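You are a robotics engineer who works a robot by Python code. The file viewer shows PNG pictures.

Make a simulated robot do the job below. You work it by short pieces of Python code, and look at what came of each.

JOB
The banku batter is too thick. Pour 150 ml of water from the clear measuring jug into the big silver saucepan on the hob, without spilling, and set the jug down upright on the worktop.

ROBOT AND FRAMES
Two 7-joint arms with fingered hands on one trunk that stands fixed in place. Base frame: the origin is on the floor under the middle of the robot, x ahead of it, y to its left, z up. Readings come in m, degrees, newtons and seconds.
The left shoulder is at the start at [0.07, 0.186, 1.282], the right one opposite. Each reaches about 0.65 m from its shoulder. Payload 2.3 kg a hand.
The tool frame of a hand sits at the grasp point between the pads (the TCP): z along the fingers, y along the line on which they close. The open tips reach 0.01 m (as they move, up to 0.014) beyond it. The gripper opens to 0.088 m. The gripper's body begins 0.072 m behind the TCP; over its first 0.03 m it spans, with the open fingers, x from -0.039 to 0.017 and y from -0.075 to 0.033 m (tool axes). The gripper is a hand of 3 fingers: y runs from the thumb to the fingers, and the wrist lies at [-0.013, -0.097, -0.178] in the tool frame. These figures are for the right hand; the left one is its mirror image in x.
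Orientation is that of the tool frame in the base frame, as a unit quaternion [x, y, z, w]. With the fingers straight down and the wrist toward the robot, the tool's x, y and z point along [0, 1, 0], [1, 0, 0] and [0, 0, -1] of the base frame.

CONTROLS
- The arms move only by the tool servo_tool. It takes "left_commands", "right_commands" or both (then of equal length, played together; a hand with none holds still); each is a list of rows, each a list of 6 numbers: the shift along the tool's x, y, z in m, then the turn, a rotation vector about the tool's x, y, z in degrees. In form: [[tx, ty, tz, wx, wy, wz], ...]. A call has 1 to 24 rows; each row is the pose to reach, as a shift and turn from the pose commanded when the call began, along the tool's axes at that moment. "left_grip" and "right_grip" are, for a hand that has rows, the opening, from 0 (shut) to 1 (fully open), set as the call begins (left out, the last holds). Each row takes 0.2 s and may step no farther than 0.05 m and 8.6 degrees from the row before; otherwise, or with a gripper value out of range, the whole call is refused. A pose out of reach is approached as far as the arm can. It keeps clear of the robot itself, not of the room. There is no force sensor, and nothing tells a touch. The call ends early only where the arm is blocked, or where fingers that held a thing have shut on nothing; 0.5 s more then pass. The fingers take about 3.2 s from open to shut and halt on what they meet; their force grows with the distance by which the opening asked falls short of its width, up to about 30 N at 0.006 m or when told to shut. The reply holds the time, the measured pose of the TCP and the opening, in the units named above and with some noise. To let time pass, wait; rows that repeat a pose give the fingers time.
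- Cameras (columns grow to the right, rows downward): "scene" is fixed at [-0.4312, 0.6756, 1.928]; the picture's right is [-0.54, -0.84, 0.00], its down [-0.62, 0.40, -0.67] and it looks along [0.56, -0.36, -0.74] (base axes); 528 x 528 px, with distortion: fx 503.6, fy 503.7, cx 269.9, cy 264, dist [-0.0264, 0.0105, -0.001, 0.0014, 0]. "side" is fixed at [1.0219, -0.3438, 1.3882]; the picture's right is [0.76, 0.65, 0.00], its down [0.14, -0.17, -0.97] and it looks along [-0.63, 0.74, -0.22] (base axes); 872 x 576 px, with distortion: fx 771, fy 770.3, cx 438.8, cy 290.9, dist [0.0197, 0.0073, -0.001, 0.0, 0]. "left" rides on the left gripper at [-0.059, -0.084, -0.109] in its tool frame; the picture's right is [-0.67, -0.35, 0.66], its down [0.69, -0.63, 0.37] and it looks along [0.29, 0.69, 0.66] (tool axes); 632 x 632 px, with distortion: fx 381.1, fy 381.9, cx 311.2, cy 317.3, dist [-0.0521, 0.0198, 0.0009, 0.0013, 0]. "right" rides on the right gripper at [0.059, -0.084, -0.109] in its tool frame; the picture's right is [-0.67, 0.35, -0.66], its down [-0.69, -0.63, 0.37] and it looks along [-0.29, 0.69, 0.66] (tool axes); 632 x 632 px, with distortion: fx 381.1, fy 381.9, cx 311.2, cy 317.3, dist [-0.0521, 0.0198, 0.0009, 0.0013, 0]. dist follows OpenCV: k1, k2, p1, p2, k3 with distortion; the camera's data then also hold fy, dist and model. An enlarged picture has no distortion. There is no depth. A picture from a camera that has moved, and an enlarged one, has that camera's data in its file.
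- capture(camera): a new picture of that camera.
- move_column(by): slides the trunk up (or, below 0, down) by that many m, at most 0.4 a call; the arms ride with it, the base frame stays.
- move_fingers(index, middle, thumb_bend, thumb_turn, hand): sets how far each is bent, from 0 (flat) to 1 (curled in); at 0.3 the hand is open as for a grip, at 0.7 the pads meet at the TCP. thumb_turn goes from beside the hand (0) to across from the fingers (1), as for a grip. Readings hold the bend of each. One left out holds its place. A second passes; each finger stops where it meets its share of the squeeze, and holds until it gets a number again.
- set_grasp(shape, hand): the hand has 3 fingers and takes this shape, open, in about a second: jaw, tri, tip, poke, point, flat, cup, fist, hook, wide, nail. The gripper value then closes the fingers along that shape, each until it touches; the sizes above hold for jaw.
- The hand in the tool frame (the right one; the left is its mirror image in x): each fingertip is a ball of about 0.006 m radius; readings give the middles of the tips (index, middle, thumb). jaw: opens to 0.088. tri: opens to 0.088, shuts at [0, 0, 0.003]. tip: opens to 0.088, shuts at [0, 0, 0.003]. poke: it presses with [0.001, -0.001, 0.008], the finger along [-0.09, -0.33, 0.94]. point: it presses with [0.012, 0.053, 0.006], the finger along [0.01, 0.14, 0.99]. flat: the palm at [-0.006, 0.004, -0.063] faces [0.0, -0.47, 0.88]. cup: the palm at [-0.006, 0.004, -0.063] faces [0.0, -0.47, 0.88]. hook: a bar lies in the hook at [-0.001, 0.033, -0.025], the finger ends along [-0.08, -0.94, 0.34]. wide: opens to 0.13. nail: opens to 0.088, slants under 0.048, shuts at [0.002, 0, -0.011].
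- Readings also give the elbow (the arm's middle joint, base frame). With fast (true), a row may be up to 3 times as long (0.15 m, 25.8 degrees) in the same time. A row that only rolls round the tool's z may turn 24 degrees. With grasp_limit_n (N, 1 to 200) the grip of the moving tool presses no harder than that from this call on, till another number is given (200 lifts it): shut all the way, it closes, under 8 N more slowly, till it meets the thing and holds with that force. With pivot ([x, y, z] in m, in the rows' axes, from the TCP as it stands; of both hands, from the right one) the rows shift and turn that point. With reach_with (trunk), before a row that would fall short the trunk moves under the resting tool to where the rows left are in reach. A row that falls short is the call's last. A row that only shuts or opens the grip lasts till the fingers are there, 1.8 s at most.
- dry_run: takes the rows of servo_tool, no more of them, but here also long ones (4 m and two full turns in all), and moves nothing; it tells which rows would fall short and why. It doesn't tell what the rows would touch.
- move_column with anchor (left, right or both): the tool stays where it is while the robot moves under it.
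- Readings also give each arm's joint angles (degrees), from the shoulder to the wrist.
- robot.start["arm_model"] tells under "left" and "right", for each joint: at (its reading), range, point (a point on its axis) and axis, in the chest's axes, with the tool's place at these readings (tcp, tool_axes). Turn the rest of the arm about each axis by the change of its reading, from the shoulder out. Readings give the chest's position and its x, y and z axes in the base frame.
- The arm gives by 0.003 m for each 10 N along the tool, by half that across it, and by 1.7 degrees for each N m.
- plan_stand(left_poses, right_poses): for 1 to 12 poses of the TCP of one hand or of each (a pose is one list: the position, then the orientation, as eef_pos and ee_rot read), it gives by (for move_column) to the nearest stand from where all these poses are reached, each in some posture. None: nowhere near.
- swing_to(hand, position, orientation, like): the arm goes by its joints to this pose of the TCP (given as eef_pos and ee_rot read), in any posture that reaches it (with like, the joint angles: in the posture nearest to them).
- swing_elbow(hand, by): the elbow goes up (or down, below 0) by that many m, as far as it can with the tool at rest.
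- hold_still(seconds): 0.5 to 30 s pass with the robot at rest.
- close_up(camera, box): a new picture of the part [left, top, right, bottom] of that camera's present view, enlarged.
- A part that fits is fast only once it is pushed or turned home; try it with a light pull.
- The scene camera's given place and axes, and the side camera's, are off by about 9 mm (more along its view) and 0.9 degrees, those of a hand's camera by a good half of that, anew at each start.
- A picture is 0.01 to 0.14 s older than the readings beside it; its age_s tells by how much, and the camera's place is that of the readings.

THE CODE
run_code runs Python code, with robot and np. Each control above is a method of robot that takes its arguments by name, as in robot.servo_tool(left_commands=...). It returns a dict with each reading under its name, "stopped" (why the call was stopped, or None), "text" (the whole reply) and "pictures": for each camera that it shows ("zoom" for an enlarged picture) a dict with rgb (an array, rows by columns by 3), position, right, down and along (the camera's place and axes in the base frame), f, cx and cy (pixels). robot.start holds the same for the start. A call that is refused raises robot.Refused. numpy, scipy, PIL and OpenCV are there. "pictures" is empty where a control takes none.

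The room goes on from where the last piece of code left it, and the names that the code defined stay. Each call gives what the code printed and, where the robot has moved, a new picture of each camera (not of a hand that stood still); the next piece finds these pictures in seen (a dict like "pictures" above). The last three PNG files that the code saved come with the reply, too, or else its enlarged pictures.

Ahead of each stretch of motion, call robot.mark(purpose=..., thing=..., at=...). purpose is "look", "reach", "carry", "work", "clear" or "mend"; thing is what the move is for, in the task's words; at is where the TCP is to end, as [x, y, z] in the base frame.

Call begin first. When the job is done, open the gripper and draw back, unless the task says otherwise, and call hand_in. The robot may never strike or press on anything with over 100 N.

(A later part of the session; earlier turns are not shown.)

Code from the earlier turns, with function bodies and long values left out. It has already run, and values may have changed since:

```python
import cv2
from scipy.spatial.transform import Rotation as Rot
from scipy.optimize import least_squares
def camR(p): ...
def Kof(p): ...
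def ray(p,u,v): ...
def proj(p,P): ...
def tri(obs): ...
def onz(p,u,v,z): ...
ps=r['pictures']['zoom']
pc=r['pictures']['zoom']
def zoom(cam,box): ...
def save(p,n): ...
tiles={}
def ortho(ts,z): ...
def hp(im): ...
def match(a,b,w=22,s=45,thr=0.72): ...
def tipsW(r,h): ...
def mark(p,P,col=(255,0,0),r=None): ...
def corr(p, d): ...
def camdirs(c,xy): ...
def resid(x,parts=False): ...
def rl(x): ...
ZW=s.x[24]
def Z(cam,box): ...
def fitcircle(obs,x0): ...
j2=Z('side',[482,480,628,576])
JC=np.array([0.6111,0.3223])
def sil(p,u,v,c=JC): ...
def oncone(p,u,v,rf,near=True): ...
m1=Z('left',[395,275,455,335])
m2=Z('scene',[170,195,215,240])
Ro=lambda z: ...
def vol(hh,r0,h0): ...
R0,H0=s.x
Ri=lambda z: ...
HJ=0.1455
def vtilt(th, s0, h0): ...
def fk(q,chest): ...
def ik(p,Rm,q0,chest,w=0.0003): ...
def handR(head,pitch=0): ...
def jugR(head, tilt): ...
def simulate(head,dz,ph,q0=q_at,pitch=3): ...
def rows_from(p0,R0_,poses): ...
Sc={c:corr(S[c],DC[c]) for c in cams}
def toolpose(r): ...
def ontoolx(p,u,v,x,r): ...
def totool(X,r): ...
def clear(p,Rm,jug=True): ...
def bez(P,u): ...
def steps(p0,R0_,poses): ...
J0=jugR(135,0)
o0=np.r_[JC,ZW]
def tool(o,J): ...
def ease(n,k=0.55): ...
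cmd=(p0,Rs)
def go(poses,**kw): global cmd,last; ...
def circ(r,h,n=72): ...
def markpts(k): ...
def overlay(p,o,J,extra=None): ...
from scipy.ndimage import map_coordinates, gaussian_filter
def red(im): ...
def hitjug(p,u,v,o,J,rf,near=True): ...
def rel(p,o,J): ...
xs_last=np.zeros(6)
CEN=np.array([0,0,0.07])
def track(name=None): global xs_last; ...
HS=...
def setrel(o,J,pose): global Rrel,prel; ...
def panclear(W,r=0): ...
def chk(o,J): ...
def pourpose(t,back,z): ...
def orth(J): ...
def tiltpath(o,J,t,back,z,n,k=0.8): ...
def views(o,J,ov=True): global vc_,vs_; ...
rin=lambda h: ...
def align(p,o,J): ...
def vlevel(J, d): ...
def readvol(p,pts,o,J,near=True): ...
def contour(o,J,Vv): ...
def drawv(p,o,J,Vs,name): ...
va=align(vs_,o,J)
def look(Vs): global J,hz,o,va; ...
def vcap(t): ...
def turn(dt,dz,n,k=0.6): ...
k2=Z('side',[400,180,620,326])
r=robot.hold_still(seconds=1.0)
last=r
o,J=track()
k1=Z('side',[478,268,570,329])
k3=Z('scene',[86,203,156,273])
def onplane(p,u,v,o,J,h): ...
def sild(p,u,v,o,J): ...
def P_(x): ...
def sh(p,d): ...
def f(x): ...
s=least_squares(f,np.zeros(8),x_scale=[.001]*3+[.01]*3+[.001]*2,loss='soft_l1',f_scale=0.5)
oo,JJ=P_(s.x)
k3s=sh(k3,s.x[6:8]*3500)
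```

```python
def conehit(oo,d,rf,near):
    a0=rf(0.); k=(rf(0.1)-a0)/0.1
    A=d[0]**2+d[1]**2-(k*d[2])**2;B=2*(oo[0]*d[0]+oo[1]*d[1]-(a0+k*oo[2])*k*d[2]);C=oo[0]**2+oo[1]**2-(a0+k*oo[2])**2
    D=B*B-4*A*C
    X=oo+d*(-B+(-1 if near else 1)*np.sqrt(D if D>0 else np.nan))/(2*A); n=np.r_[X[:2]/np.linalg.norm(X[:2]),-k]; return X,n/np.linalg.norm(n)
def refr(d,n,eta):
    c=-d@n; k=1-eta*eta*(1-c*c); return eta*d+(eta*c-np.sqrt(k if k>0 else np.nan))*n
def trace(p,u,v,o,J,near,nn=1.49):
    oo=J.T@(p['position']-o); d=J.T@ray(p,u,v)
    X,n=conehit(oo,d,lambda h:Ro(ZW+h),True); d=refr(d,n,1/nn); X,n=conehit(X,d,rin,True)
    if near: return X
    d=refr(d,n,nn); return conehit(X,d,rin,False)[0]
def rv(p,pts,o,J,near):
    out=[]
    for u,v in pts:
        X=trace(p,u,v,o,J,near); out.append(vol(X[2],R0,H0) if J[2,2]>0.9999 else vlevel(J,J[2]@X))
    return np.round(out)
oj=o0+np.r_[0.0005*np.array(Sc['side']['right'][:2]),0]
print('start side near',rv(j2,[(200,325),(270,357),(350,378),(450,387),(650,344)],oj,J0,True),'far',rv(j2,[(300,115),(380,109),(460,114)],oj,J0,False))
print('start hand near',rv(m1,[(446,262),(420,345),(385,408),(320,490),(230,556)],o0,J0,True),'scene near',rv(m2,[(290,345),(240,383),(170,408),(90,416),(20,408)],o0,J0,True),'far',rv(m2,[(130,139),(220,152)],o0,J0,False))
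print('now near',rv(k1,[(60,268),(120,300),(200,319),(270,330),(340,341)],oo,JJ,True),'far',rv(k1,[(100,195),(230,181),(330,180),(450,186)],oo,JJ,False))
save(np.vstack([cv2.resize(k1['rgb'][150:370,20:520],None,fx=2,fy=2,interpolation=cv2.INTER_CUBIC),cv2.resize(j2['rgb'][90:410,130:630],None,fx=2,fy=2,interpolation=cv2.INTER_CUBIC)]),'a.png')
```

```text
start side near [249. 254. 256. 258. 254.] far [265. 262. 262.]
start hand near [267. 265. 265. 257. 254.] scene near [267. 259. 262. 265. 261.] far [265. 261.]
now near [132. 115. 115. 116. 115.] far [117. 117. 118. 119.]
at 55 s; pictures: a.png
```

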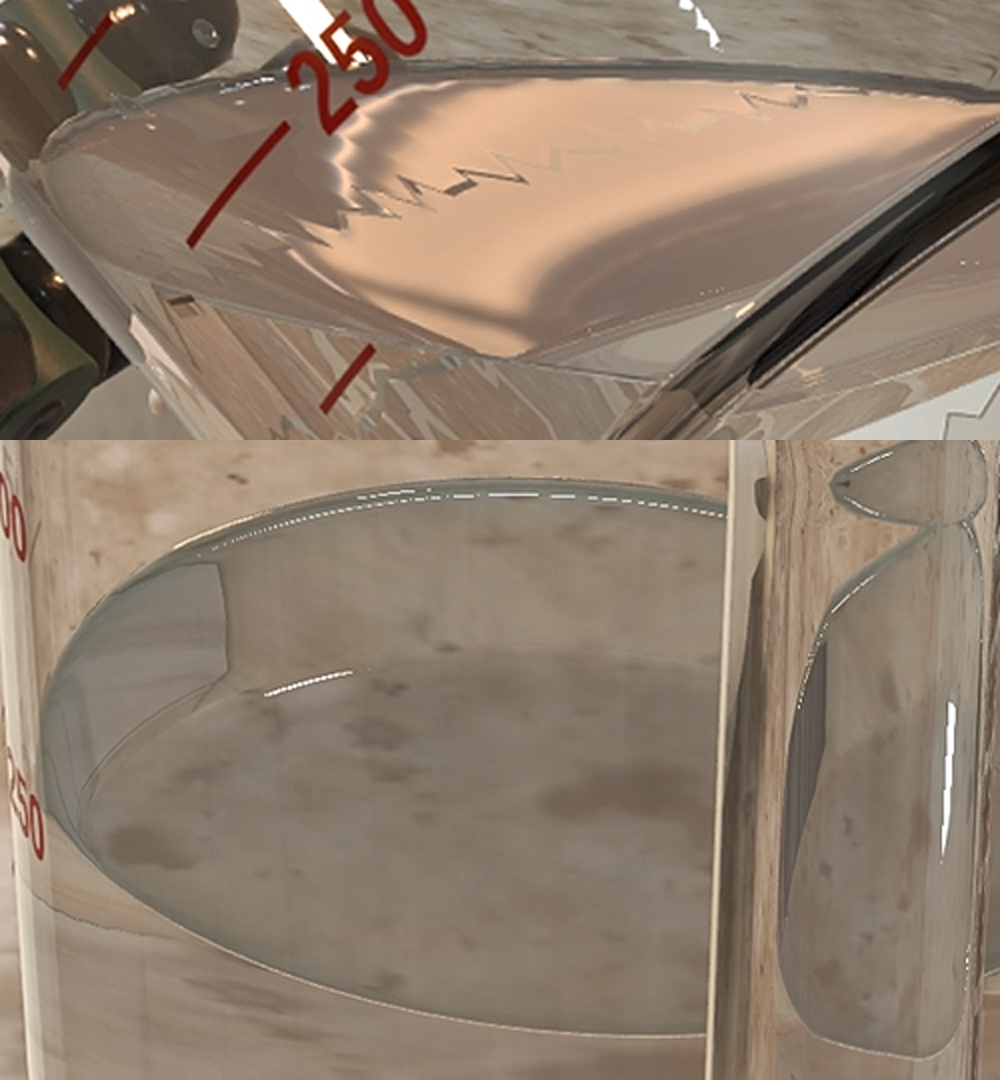

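View /workdir/runs/start0/a.png

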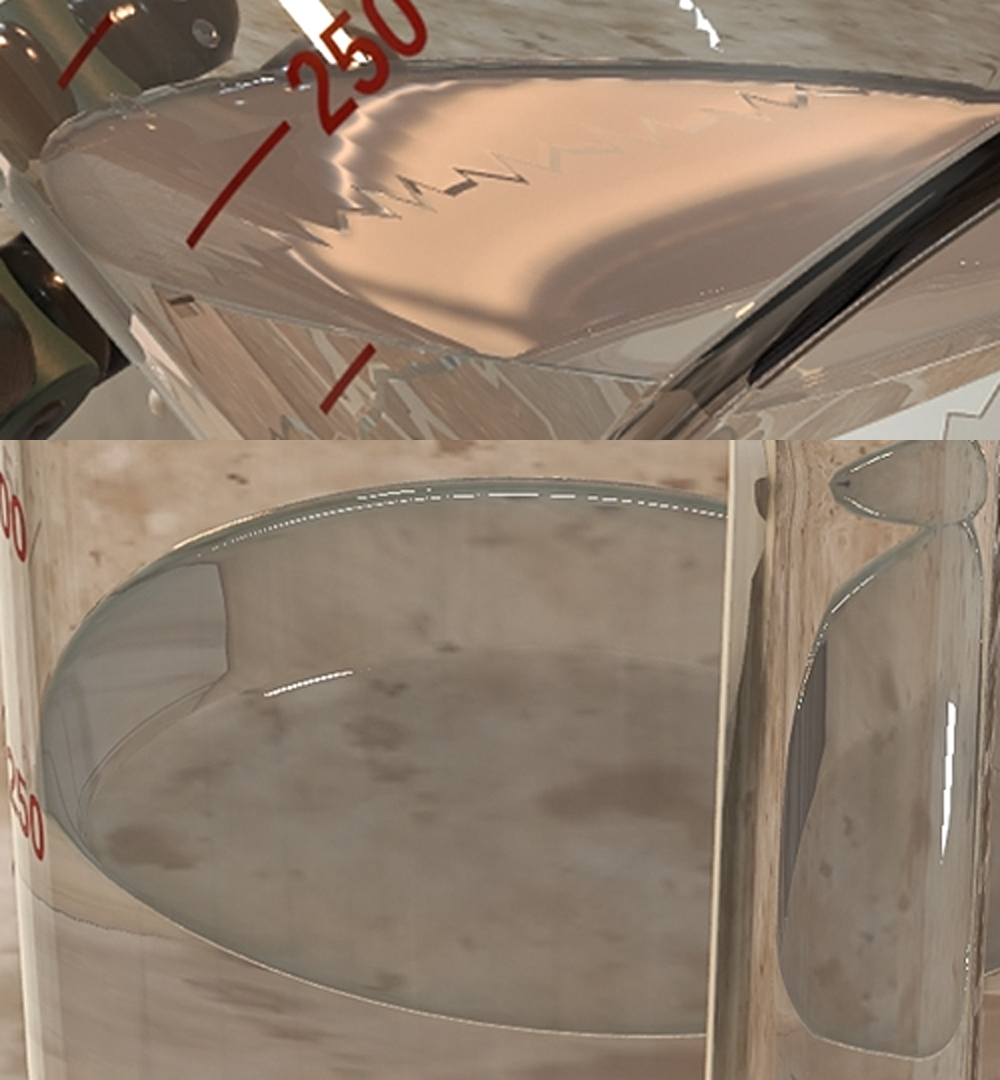

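```python
J=orth(J); setrel(o,J,cmd)
oe=np.r_[JC,ZW+0.014]; HE=133
ca=o+J@CEN; ce=oe+CEN
hd0=np.degrees(np.arctan2(J[1,0],J[0,0]))%360; t0=np.degrees(np.arccos(J[2,2])); res0=Rot.from_matrix(jugR(hd0,t0).T@J).as_rotvec()
path=[];q=np.array(last['left_joint angles']);ch=np.array(last['chest position']); ok=True
for i,u in enumerate(ease(24,0.85)):
    u=min(u,1)
    c=bez([ca,ca+[0.15,-0.03,0.0],ce+[-0.015,0,0.15],ce],u)
    Jt=jugR(hd0+(HE-hd0)*(3*u*u-2*u**3),t0*(1-u)**2.5)@Rot.from_rotvec(res0*(1-u)**2).as_matrix(); ot=c-Jt@CEN
    path.append(tool(ot,Jt)); q,e,er=ik(*path[-1],q,ch); k=chk(ot,Jt); ok&=bool(k[:2].min()>0.015 and e<0.002)
    if i%2==1: print(np.round(c,3),k,np.round(q),round(e,4),clear(*path[-1])[0])
print(steps(*cmd,path),ok,'hand over worktop at set-down',clear(*tool(np.r_[JC,ZW],jugR(HE,0)))[0])
d=robot.dry_run(left_commands=rows_from(*cmd,path[1::2]+[tool(np.r_[JC,ZW],jugR(HE,0))]))['text'];print(d)
pe,Re=tool(np.r_[JC,ZW],jugR(HE,0)); print(pe, (pe+HS[-3:,:3]@Re.T), HS[-3:,3])
```

```text
[0.393 0.541 1.178] [0.044 0.024 1.092] [136.  15. -19.  77.  86.  74.  81.] 0.0 0.199
[0.407 0.537 1.178] [0.053 0.032 1.092] [133.  14. -18.  73.  87.  75.  75.] 0.0 0.201
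[0.434 0.526 1.177] [0.071 0.05  1.09 ] [129.  13. -16.  66.  88.  76.  66.] 0.0 0.199
[0.471 0.504 1.173] [0.1   0.08  1.088] [124.  10. -14.  60.  88.  76.  55.] 0.0 0.195
[0.512 0.467 1.163] [0.138 0.117 1.082] [122.   6. -12.  59.  86.  74.  48.] 0.0 0.185
[0.549 0.421 1.143] [0.18  0.158 1.067] [121.   1. -11.  64.  82.  69.  49.] 0.0 0.166
[0.577 0.377 1.114] [0.217 0.195 1.041] [119.  -3. -10.  69.  75.  65.  54.] 0.0 0.136
[0.595 0.345 1.078] [0.24  0.224 1.007] [114.  -6. -10.  70.  69.  64.  60.] 0.0 0.1
[0.604 0.329 1.043] [0.251 0.238 0.973] [108.  -7. -11.  67.  66.  64.  64.] 0.0 0.066
[0.609 0.324 1.018] [0.257 0.244 0.948] [102.  -7. -11.  62.  65.  64.  65.] 0.0 0.04
[0.61  0.322 1.003] [0.259 0.246 0.933] [ 99.  -6. -11.  59.  64.  64.  65.] 0.0 0.026
[0.611 0.322 0.996] [0.26  0.246 0.926] [ 97.  -6. -11.  57.  65.  65.  65.] 0.0 0.019
(np.float64(0.030913998035480228), np.float64(6.3950632617289385)) True hand over worktop at set-down 0.005
every row is in reach
left fingertips at the last pose, as now bent (base frame): [[0.586, 0.375, 0.984], [0.593, 0.375, 0.971], [0.613, 0.261, 0.982]]
[0.6056 0.3192 0.9813] [[0.5014 0.2383 0.9551]
 [0.4567 0.1848 0.9492]
 [0.5071 0.2043 1.0276]] [0.036 0.032 0.022]
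at 55 s; pictures: scene, side
```

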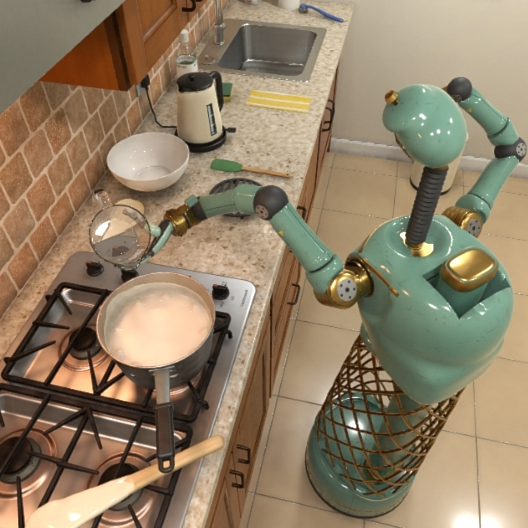

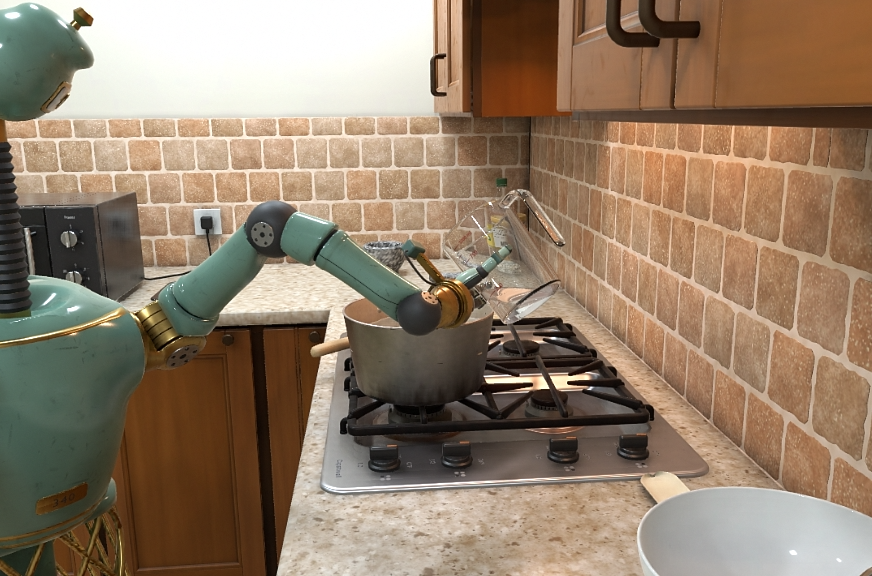

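```python
lean=np.r_[xs_last[3:5]*0.35,0]
path=[];q=np.array(last['left_joint angles']); ok=True
for i,u in enumerate(ease(24,0.85)):
    u=min(u,1)
    c=bez([ca,ca+[0.15,-0.03,0.0],ce+[-0.015,0,0.15],ce],u)
    Jt=jugR(hd0+(HE-hd0)*(3*u*u-2*u**3),t0*(1-u)**2.2)@Rot.from_rotvec(res0*(1-u)**2+lean*u).as_matrix(); ot=c-Jt@CEN
    path.append(tool(ot,Jt)); q,e,er=ik(*path[-1],q,ch); k=chk(ot,Jt); ok&=bool(k[:2].min()>0.015 and e<0.002)
print(ok,steps(*cmd,path),clear(*path[-1]))
if ok:
    robot.mark(purpose='carry',thing='clear measuring jug',at=[float(v) for v in path[-1][0]-[0,0,0.014]])
    r=go(path); o,J=track(); print(o)
    g1=Z('side',[330,370,640,576]); save(overlay(g1,o,J),'a.png')
```

```text
True (np.float64(0.030902821975490262), np.float64(6.560614751936294)) [ 0.026 -0.007  0.249]
t 60.9 stopped None pos [0.6037 0.3187 0.995 ] err [-0.0018 -0.0005 -0.0005] [-0.05 -0.31 -0.26] w 0.1051 
 q [100.3, -5.9, -10.3, 62.4, 63.4, 64.0, 66.2] elbow [0.3, 0.1672, 1.1198] chest [0.0073, -0.001, 1.1014] 
 bend [0.26, 0.26, 0.0, 1.0] [[-0.0038, 0.0573, -0.004], [0.0108, 0.055, 0.0012], [0.0005, -0.0589, -0.0043]]
slip mm [-5.6  1.  -2.5] deg [ 5.63 -3.94 -2.63] score 0.92 | tilt 2.5 side lean 2.04 lip [0.5669 0.3716 1.0706]
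[0.6081 0.3189 0.9234]
at 61 s; pictures: scene, left, side, a.png
```

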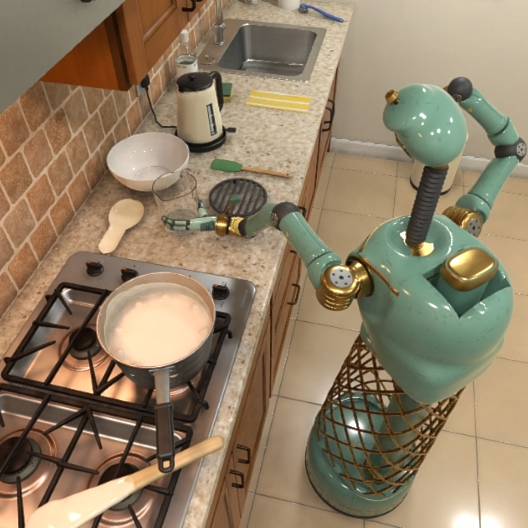

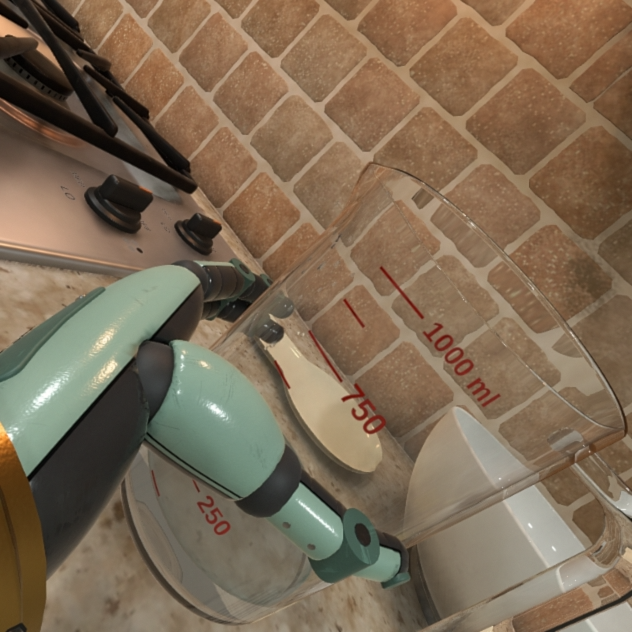

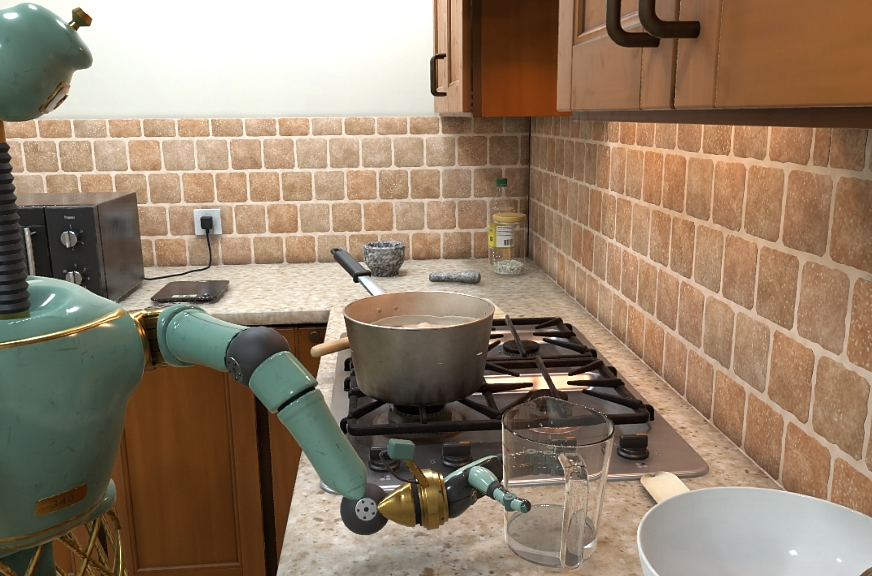

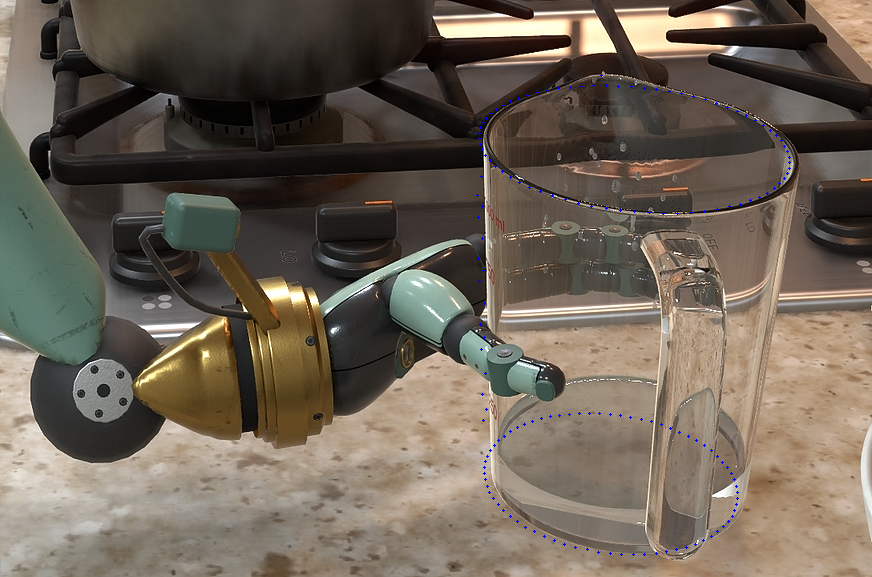

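```python
c0=cmd
r=go([(c0[0]+np.array([0,0,-0.0122])*u,c0[1]) for u in ease(6,0.8)]); o,J=track(); print(o)
if abs(o[2]-ZW)<0.003:
    robot.mark(purpose='clear',thing='clear measuring jug',at=[0.49,0.29,1.07])
    r=go([cmd],left_grip=1.0); o,J=track(); print(o)
g1=Z('side',[330,370,640,576]); save(overlay(g1,o,J),'a.png'); g2=Z('scene',[145,160,235,250]); save(overlay(g2,o,J),'b.png')
```

```text
t 62.7 stopped None pos [0.6042 0.3184 0.9842] err [-0.0013 -0.0008  0.0009] [-0.05 -0.39 -0.09] w 0.1051 
 q [97.5, -5.5, -10.3, 59.6, 63.4, 64.4, 66.1] elbow [0.2955, 0.1689, 1.1083] chest [0.006, -0.0011, 1.1036] 
 bend [0.26, 0.26, 0.0, 1.0] [[-0.0038, 0.0573, -0.004], [0.0108, 0.055, 0.0012], [0.0005, -0.0589, -0.0043]]
slip mm [-5.8  1.  -1.9] deg [ 4.58 -3.07 -2.81] score 0.91 | tilt 0.88 side lean 0.79 lip [0.5651 0.3724 1.0585]
[0.61   0.3201 0.9122]
t 64.0 stopped None pos [0.6027 0.3196 0.9842] err [-0.0028  0.0004  0.0009] [-0.05 -0.39 -0.09] w 0.1299 
 q [97.5, -5.5, -10.3, 59.7, 63.4, 64.4, 66.2] elbow [0.2955, 0.1689, 1.1083] chest [0.0057, -0.0014, 1.1036] 
 bend [0.13, 0.15, 0.0, 1.0] [[-0.0051, 0.0701, -0.0122], [0.0093, 0.0718, -0.0121], [0.0013, -0.0715, -0.0141]]
slip mm [-4.1 -0.6 -2.3] deg [ 3.72 -2.55 -2.31] score 0.87 | tilt 0.37 side lean -0.0 lip [0.5622 0.3739 1.0575]
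[0.6101 0.3223 0.912 ]
at 64 s; pictures: scene, left, side, a.png, b.png
```

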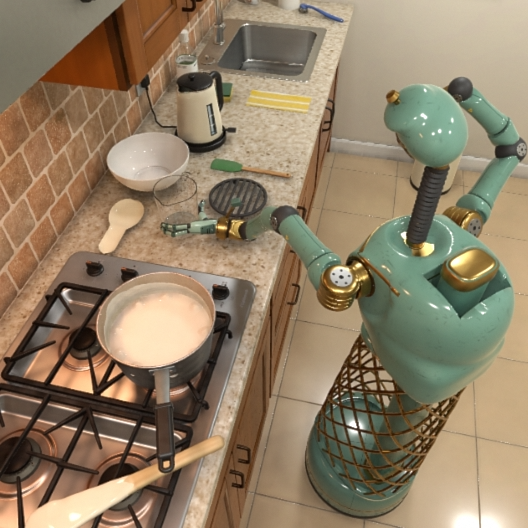

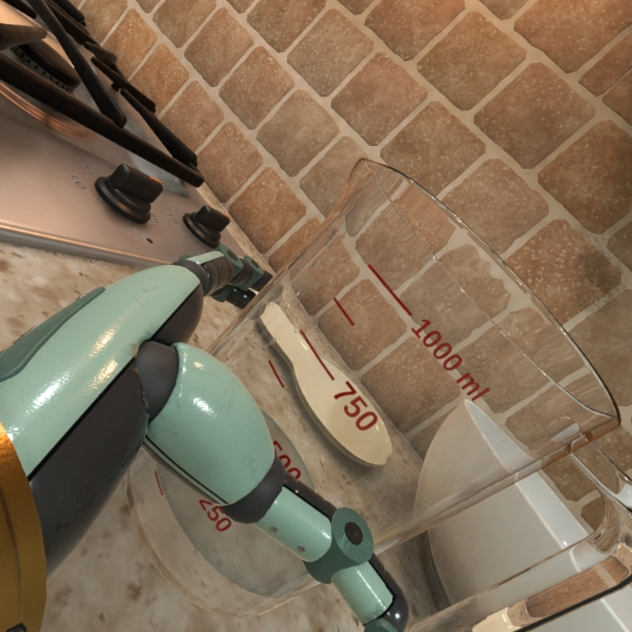

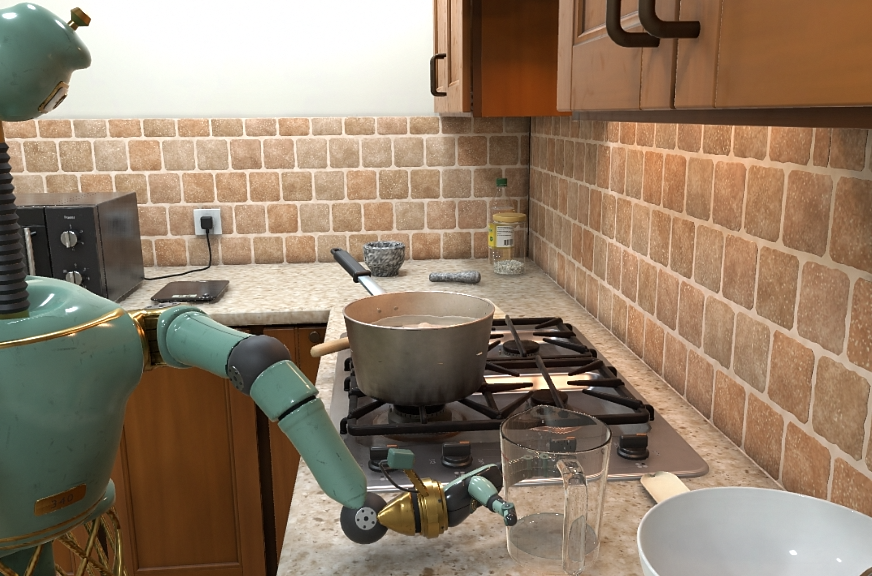

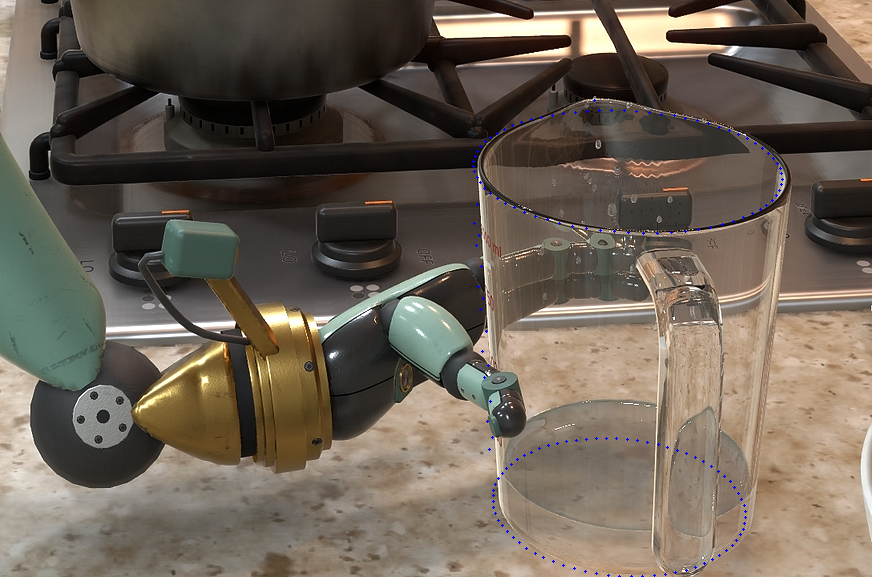

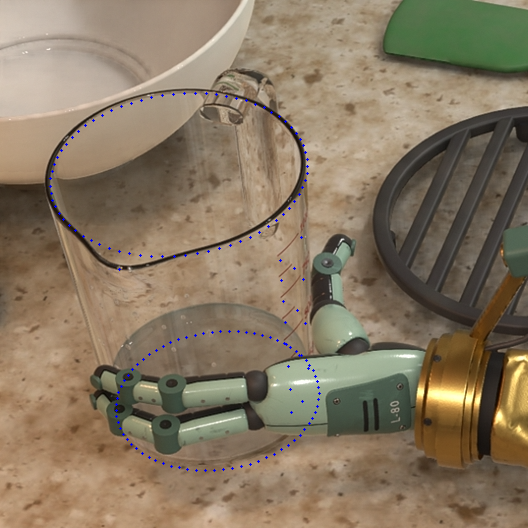

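```python
j2b=Z('side',[482,480,628,576]); save(j2b,'a.png')
j1b=Z('side',[482,395,628,491]); save(j1b,'b.png')
```

```text
at 64 s; pictures: a.png, b.png
```

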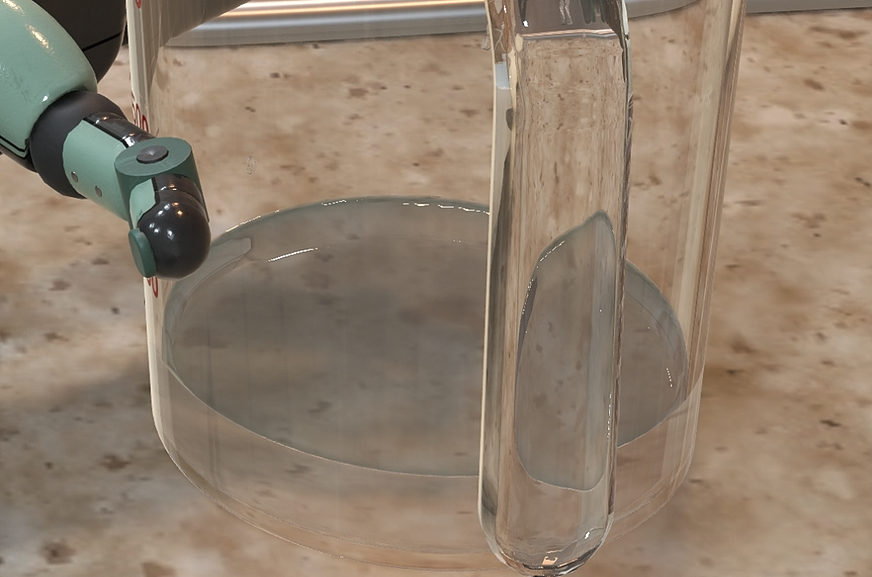

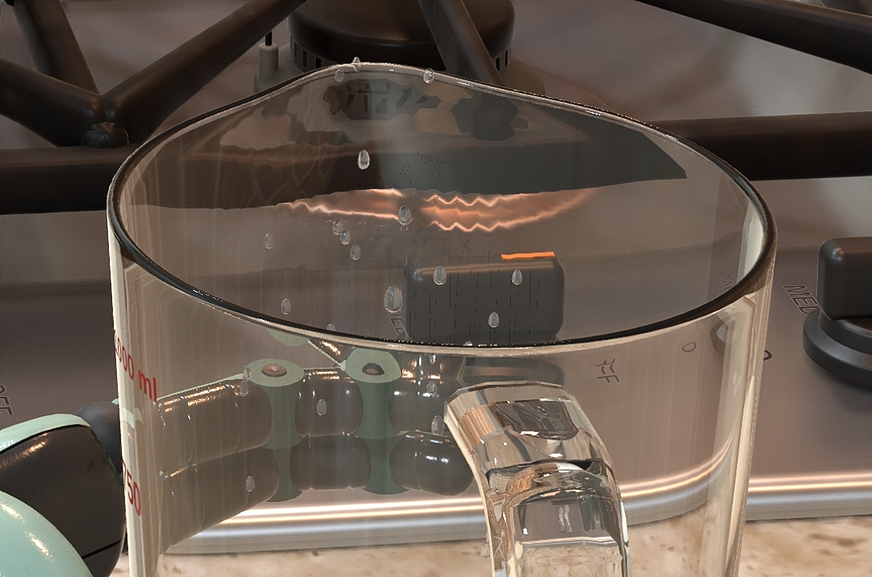

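```python
oj2=oj+np.r_[0.0014*np.array(Sc['side']['right'][:2]),0]
a=np.r_[rv(j2,[(270,357),(350,378),(450,387)],oj,J0,True),rv(j2,[(300,115),(380,109),(460,114)],oj,J0,False)]
b=np.r_[rv(j2b,[(275,441),(355,465),(455,476)],oj2,J0,True),rv(j2b,[(305,204),(385,196),(465,201)],oj2,J0,False)]
print(a,b,(a-b).mean())
if abs((a-b).mean()-150)<9:
    c0=cmd; zz=c0[1][:,2].copy(); zz[2]=0; zz/=np.linalg.norm(zz)
    pe=c0[0]-0.12*zz+[0,0,0.07]
    robot.mark(purpose='clear',thing='clear measuring jug',at=[float(v) for v in pe])
    r=go([(bez([c0[0],c0[0]-0.08*zz+[0,0,0.01],pe],u),c0[1]) for u in ease(9,0.8)])
    save(Z('scene',[40,150,290,400]),'a.png'); save(Z('side',[300,280,740,576]),'b.png')
```

```text
[254. 256. 258. 265. 262. 262.] [119. 118. 117. 124. 122. 123.] 139.0
at 64 s; pictures: none, as the robot has not moved
```

```python
m2b=Z('scene',[170,195,215,240])
save(np.hstack([m2['rgb'],m2b['rgb']]),'a.png')
m3=Z('left',[120,420,320,620]); save(m3,'b.png')
def edgey(p,u,v0,w=14):
    g=cv2.cvtColor(p['rgb'],cv2.COLOR_RGB2GRAY).astype(float); col=gaussian_filter(g[v0-w:v0+w+1,u-3:u+4].mean(1),0.8); return np.round(col)
for p,u,v in [(j2,380,109),(j2b,386,196),(j2,455,387),(j2b,461,476)]: print(v,edgey(p,u,v,8))
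```

```text
109 [160. 160. 158. 158. 157. 157. 155. 142. 128. 128. 123. 116. 114. 116. 123. 156. 200.]
196 [156. 155. 153. 152. 152. 151. 148. 138. 126. 116. 108. 102. 100. 104. 110. 113. 115.]
387 [119. 118. 117. 115. 114. 113. 111. 113. 136. 154. 141. 130. 129. 127. 125. 122. 120.]
476 [121. 121. 119. 119. 118. 116. 116. 126. 140. 139. 133. 131. 130. 129. 129. 129. 129.]
at 64 s; pictures: a.png, b.png
```

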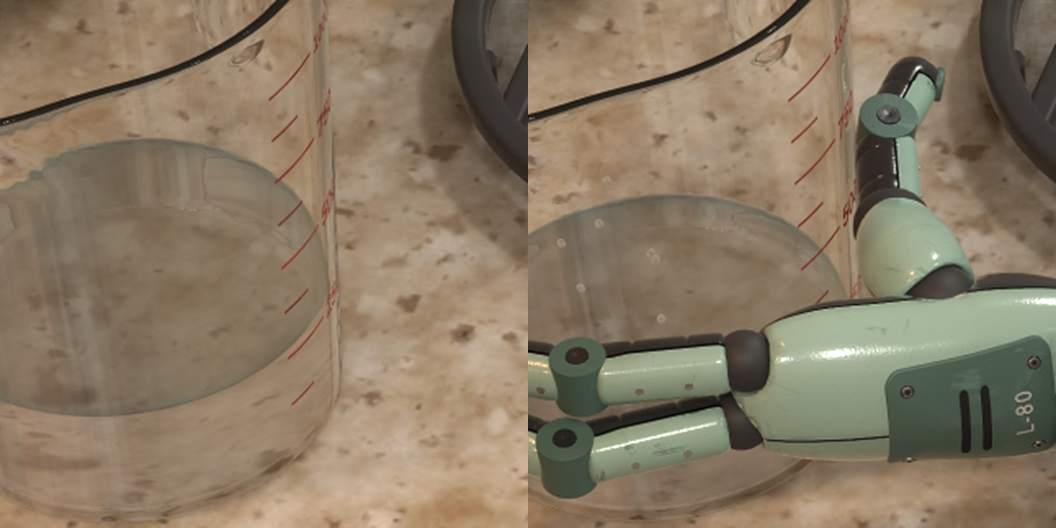

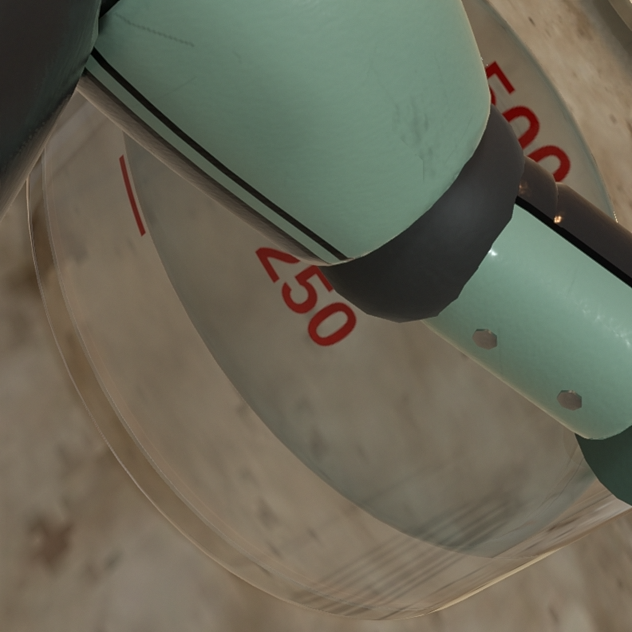

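```python
def darkrow(p,u,v0,w=14):
    g=cv2.cvtColor(p['rgb'],cv2.COLOR_RGB2GRAY).astype(float); col=gaussian_filter(g[v0-w:v0+w+1,u-1:u+2].mean(1),2); i=col.argmin(); return v0-w+i+0.5*(col[i-1]-col[i+1])/(col[i-1]-2*col[i]+col[i+1])
def steprow(p,u,v0,w=10):
    g=p['rgb'][...,0].astype(float); col=np.gradient(gaussian_filter(g[v0-w:v0+w+1,u-12:u+13].mean(1),1)); i=col.argmin(); return v0-w+i+0.5*(col[i-1]-col[i+1])/(col[i-1]-2*col[i]+col[i+1])
print('rim',[(u,round(darkrow(m2,u,v),1),round(darkrow(m2b,u,v),1)) for u,v in [(20,115),(60,105),(120,87),(180,67)]])
va_,vb_=steprow(m2,135,139),steprow(m2b,130,195); print(va_,vb_)
dsh=np.r_[0.0014*np.array(Sc['side']['right'][:2]),0]; print('shift px',proj(m2,o0+dsh+[0,0,0.02])-proj(m2,o0+[0,0,0.02]))
print('scene',rv(m2,[(135,va_)],o0,J0,False),rv(m2b,[(130,vb_)],o0+dsh,J0,False))
print('hand',rv(m3,[(127,150),(150,228),(200,335),(300,462),(400,530)],o,jugR(np.degrees(np.arctan2(J[1,0],J[0,0])),0),True), proj(m3,o+markpts(125)@J.T),proj(m3,o+markpts(125)@jugR(np.degrees(np.arctan2(J[1,0],J[0,0])),0).T))
```

```text
rim [(20, np.float64(116.8), np.float64(112.2)), (60, np.float64(103.7), np.float64(99.4)), (120, np.float64(86.2), np.float64(83.2)), (180, np.float64(66.6), np.float64(62.9))]
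139.07147137841392 194.54995337465812
shift px [[-5.1737 -1.2059]]
scene [264.] [128.]
hand [116. 117. 116. 115. 117.] [[145.6208 228.7796]
 [124.8919 153.9459]] [[145.5591 228.7147]
 [124.8075 153.8978]]
at 64 s; pictures: none, as the robot has not moved
```

```python
n1=zoom('scene',[80,255,240,415]); n2=zoom('side',[320,240,520,430]); n3=zoom('scene',[60,220,170,330]); n4=zoom('side',[460,417,700,576])
save(np.vstack([np.hstack([pc['rgb'],n1['rgb']]),np.hstack([tiles['scene'][2]['rgb'],n3['rgb']])]),'a.png')
save(np.vstack([ps['rgb'],n2['rgb']]),'b.png')
save(zoom('side',[410,340,640,492]),'c.png')
```

```text
at 64 s; pictures: a.png, b.png, c.png
```

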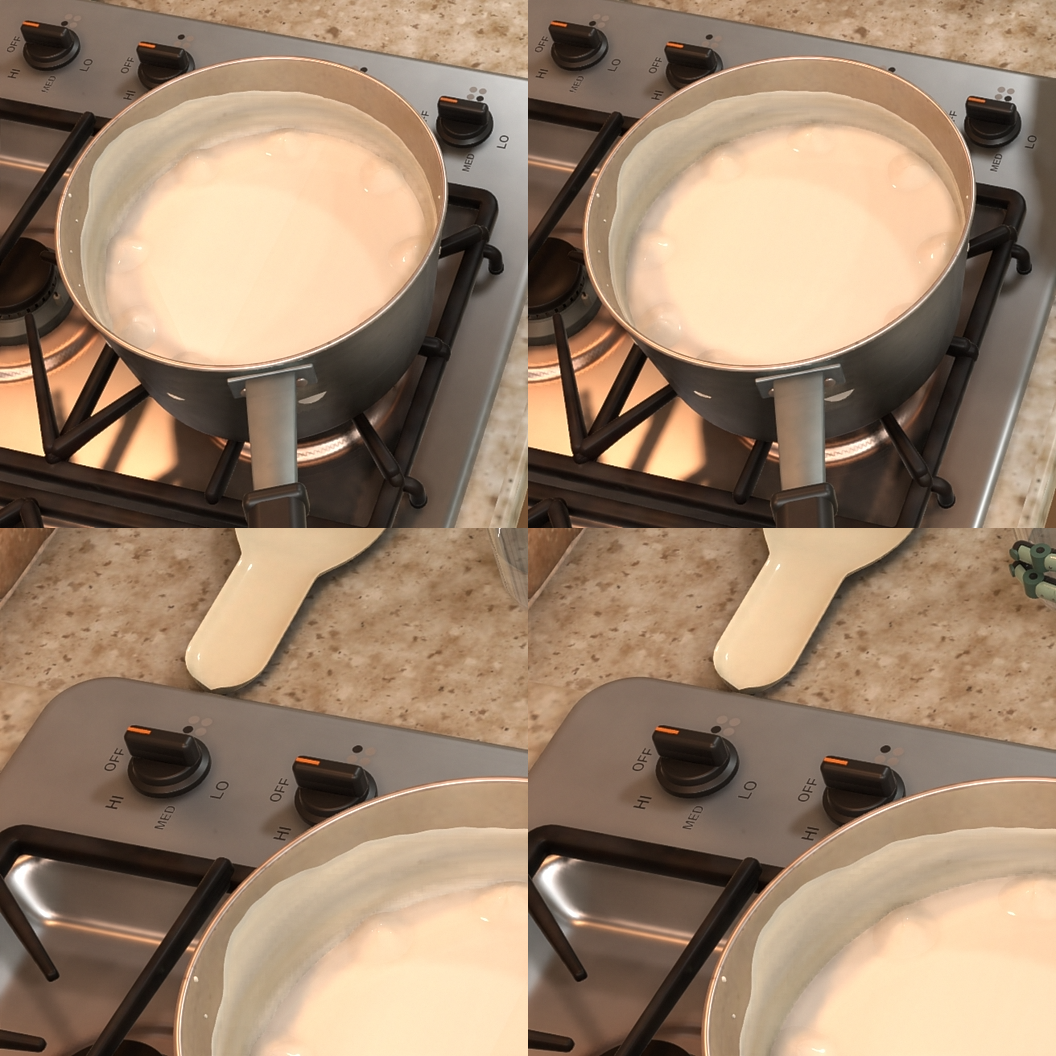

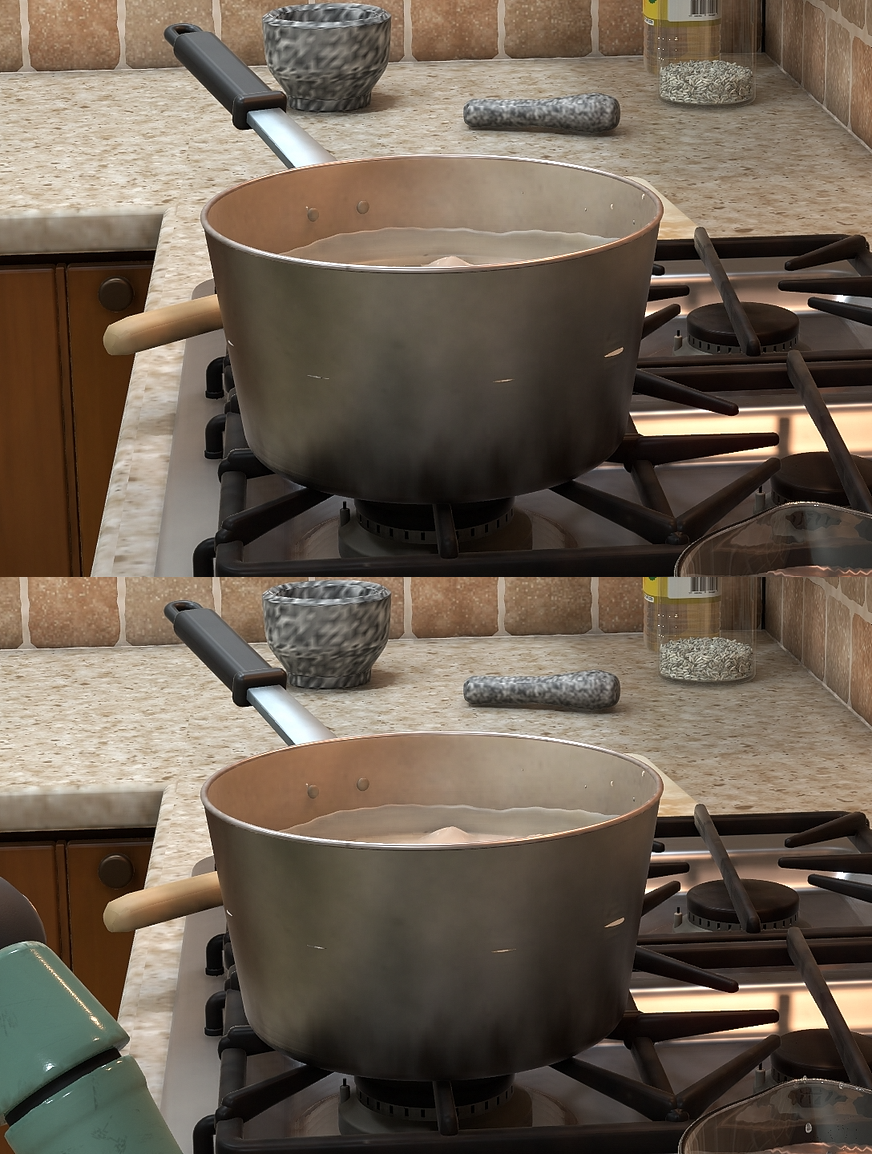

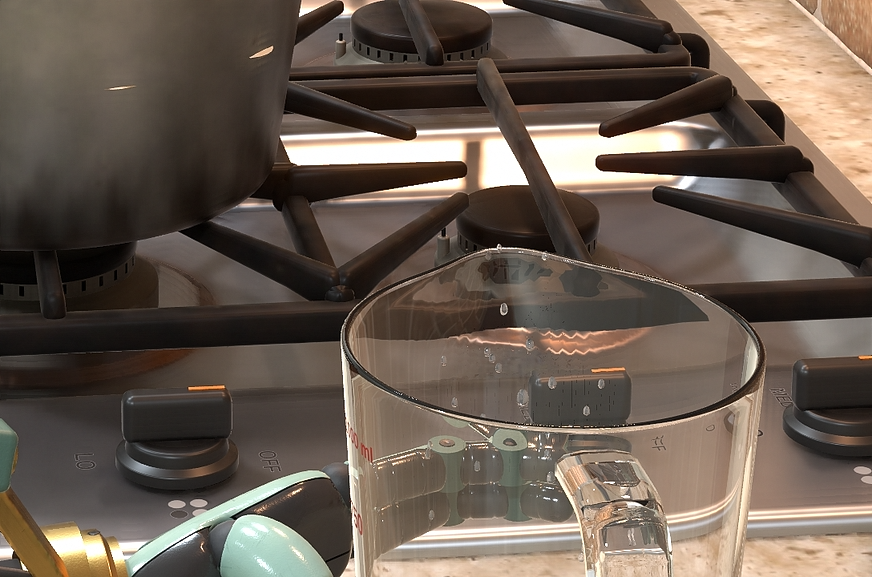

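```python
c0=cmd; zz=c0[1][:,2].copy(); zz[2]=0; zz/=np.linalg.norm(zz)
pe=c0[0]-0.125*zz+[0,0,0.07]
robot.mark(purpose='clear',thing='clear measuring jug',at=[float(v) for v in pe])
r=go([(bez([c0[0],c0[0]-0.08*zz+[0,0,0.012],pe],u),c0[1]) for u in ease(9,0.8)])
m2c=Z('scene',[170,195,215,240]); save(np.hstack([m2['rgb'],m2c['rgb']]),'a.png'); j2c=Z('side',[482,480,628,576]); save(j2c,'b.png')
```

```text
t 66.8 stopped None pos [0.4814 0.2924 1.0527] err [-0.0024  0.0016 -0.0006] [ 0.09 -0.21  0.08] w 0.1299 
 q [129.8, -9.3, 0.8, 116.8, 58.9, 82.3, 85.1] elbow [0.258, 0.1486, 1.2267] chest [0.0053, -0.0014, 1.1028] 
 bend [0.13, 0.15, 0.0, 1.0] [[-0.0051, 0.0701, -0.0122], [0.0086, 0.0711, -0.011], [0.0003, -0.0715, -0.0126]]
at 67 s; pictures: scene, left, side, a.png, b.png
```

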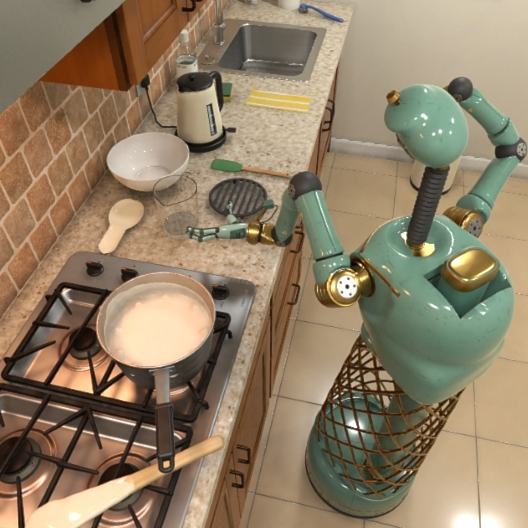

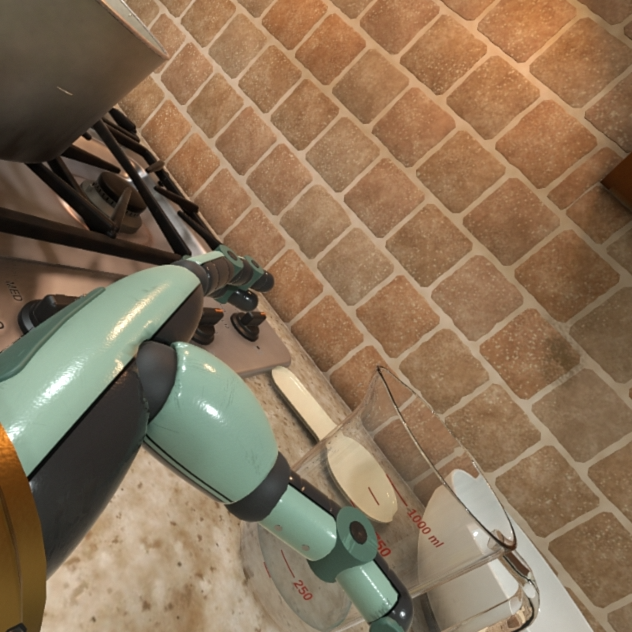

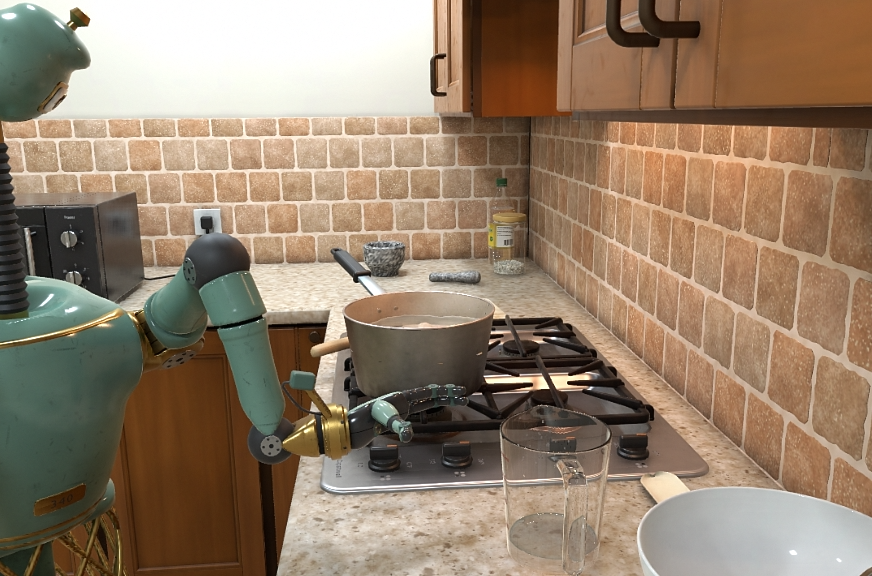

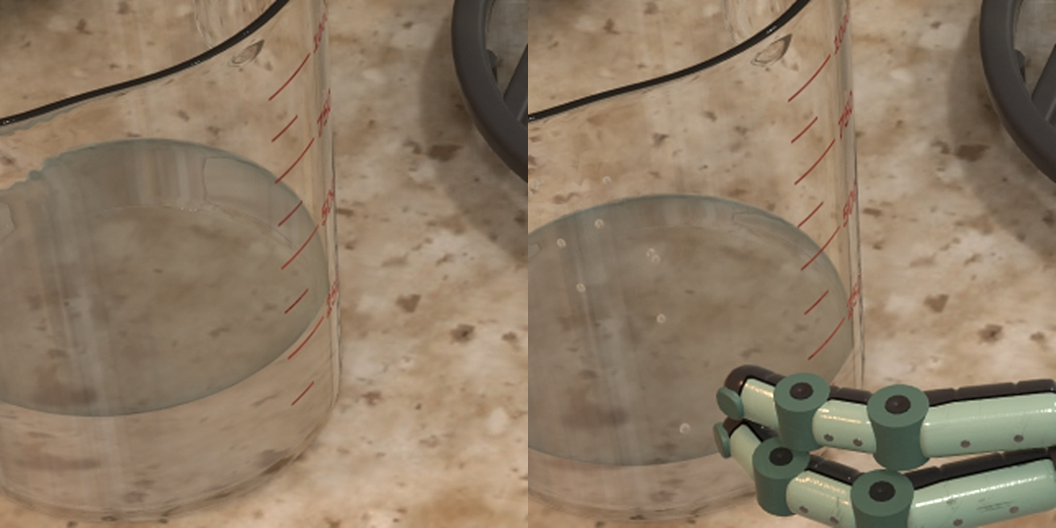

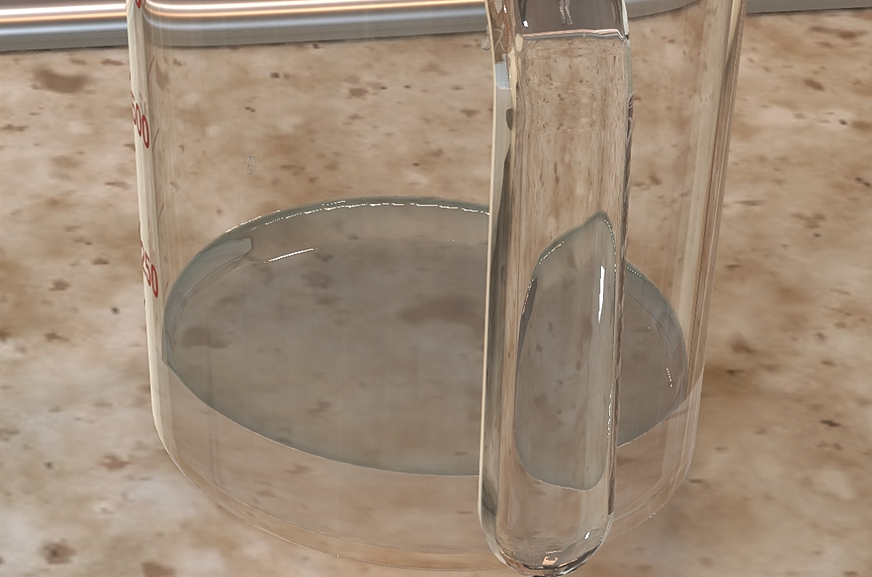

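Request:
hand_in()

```text
Handed in.
```

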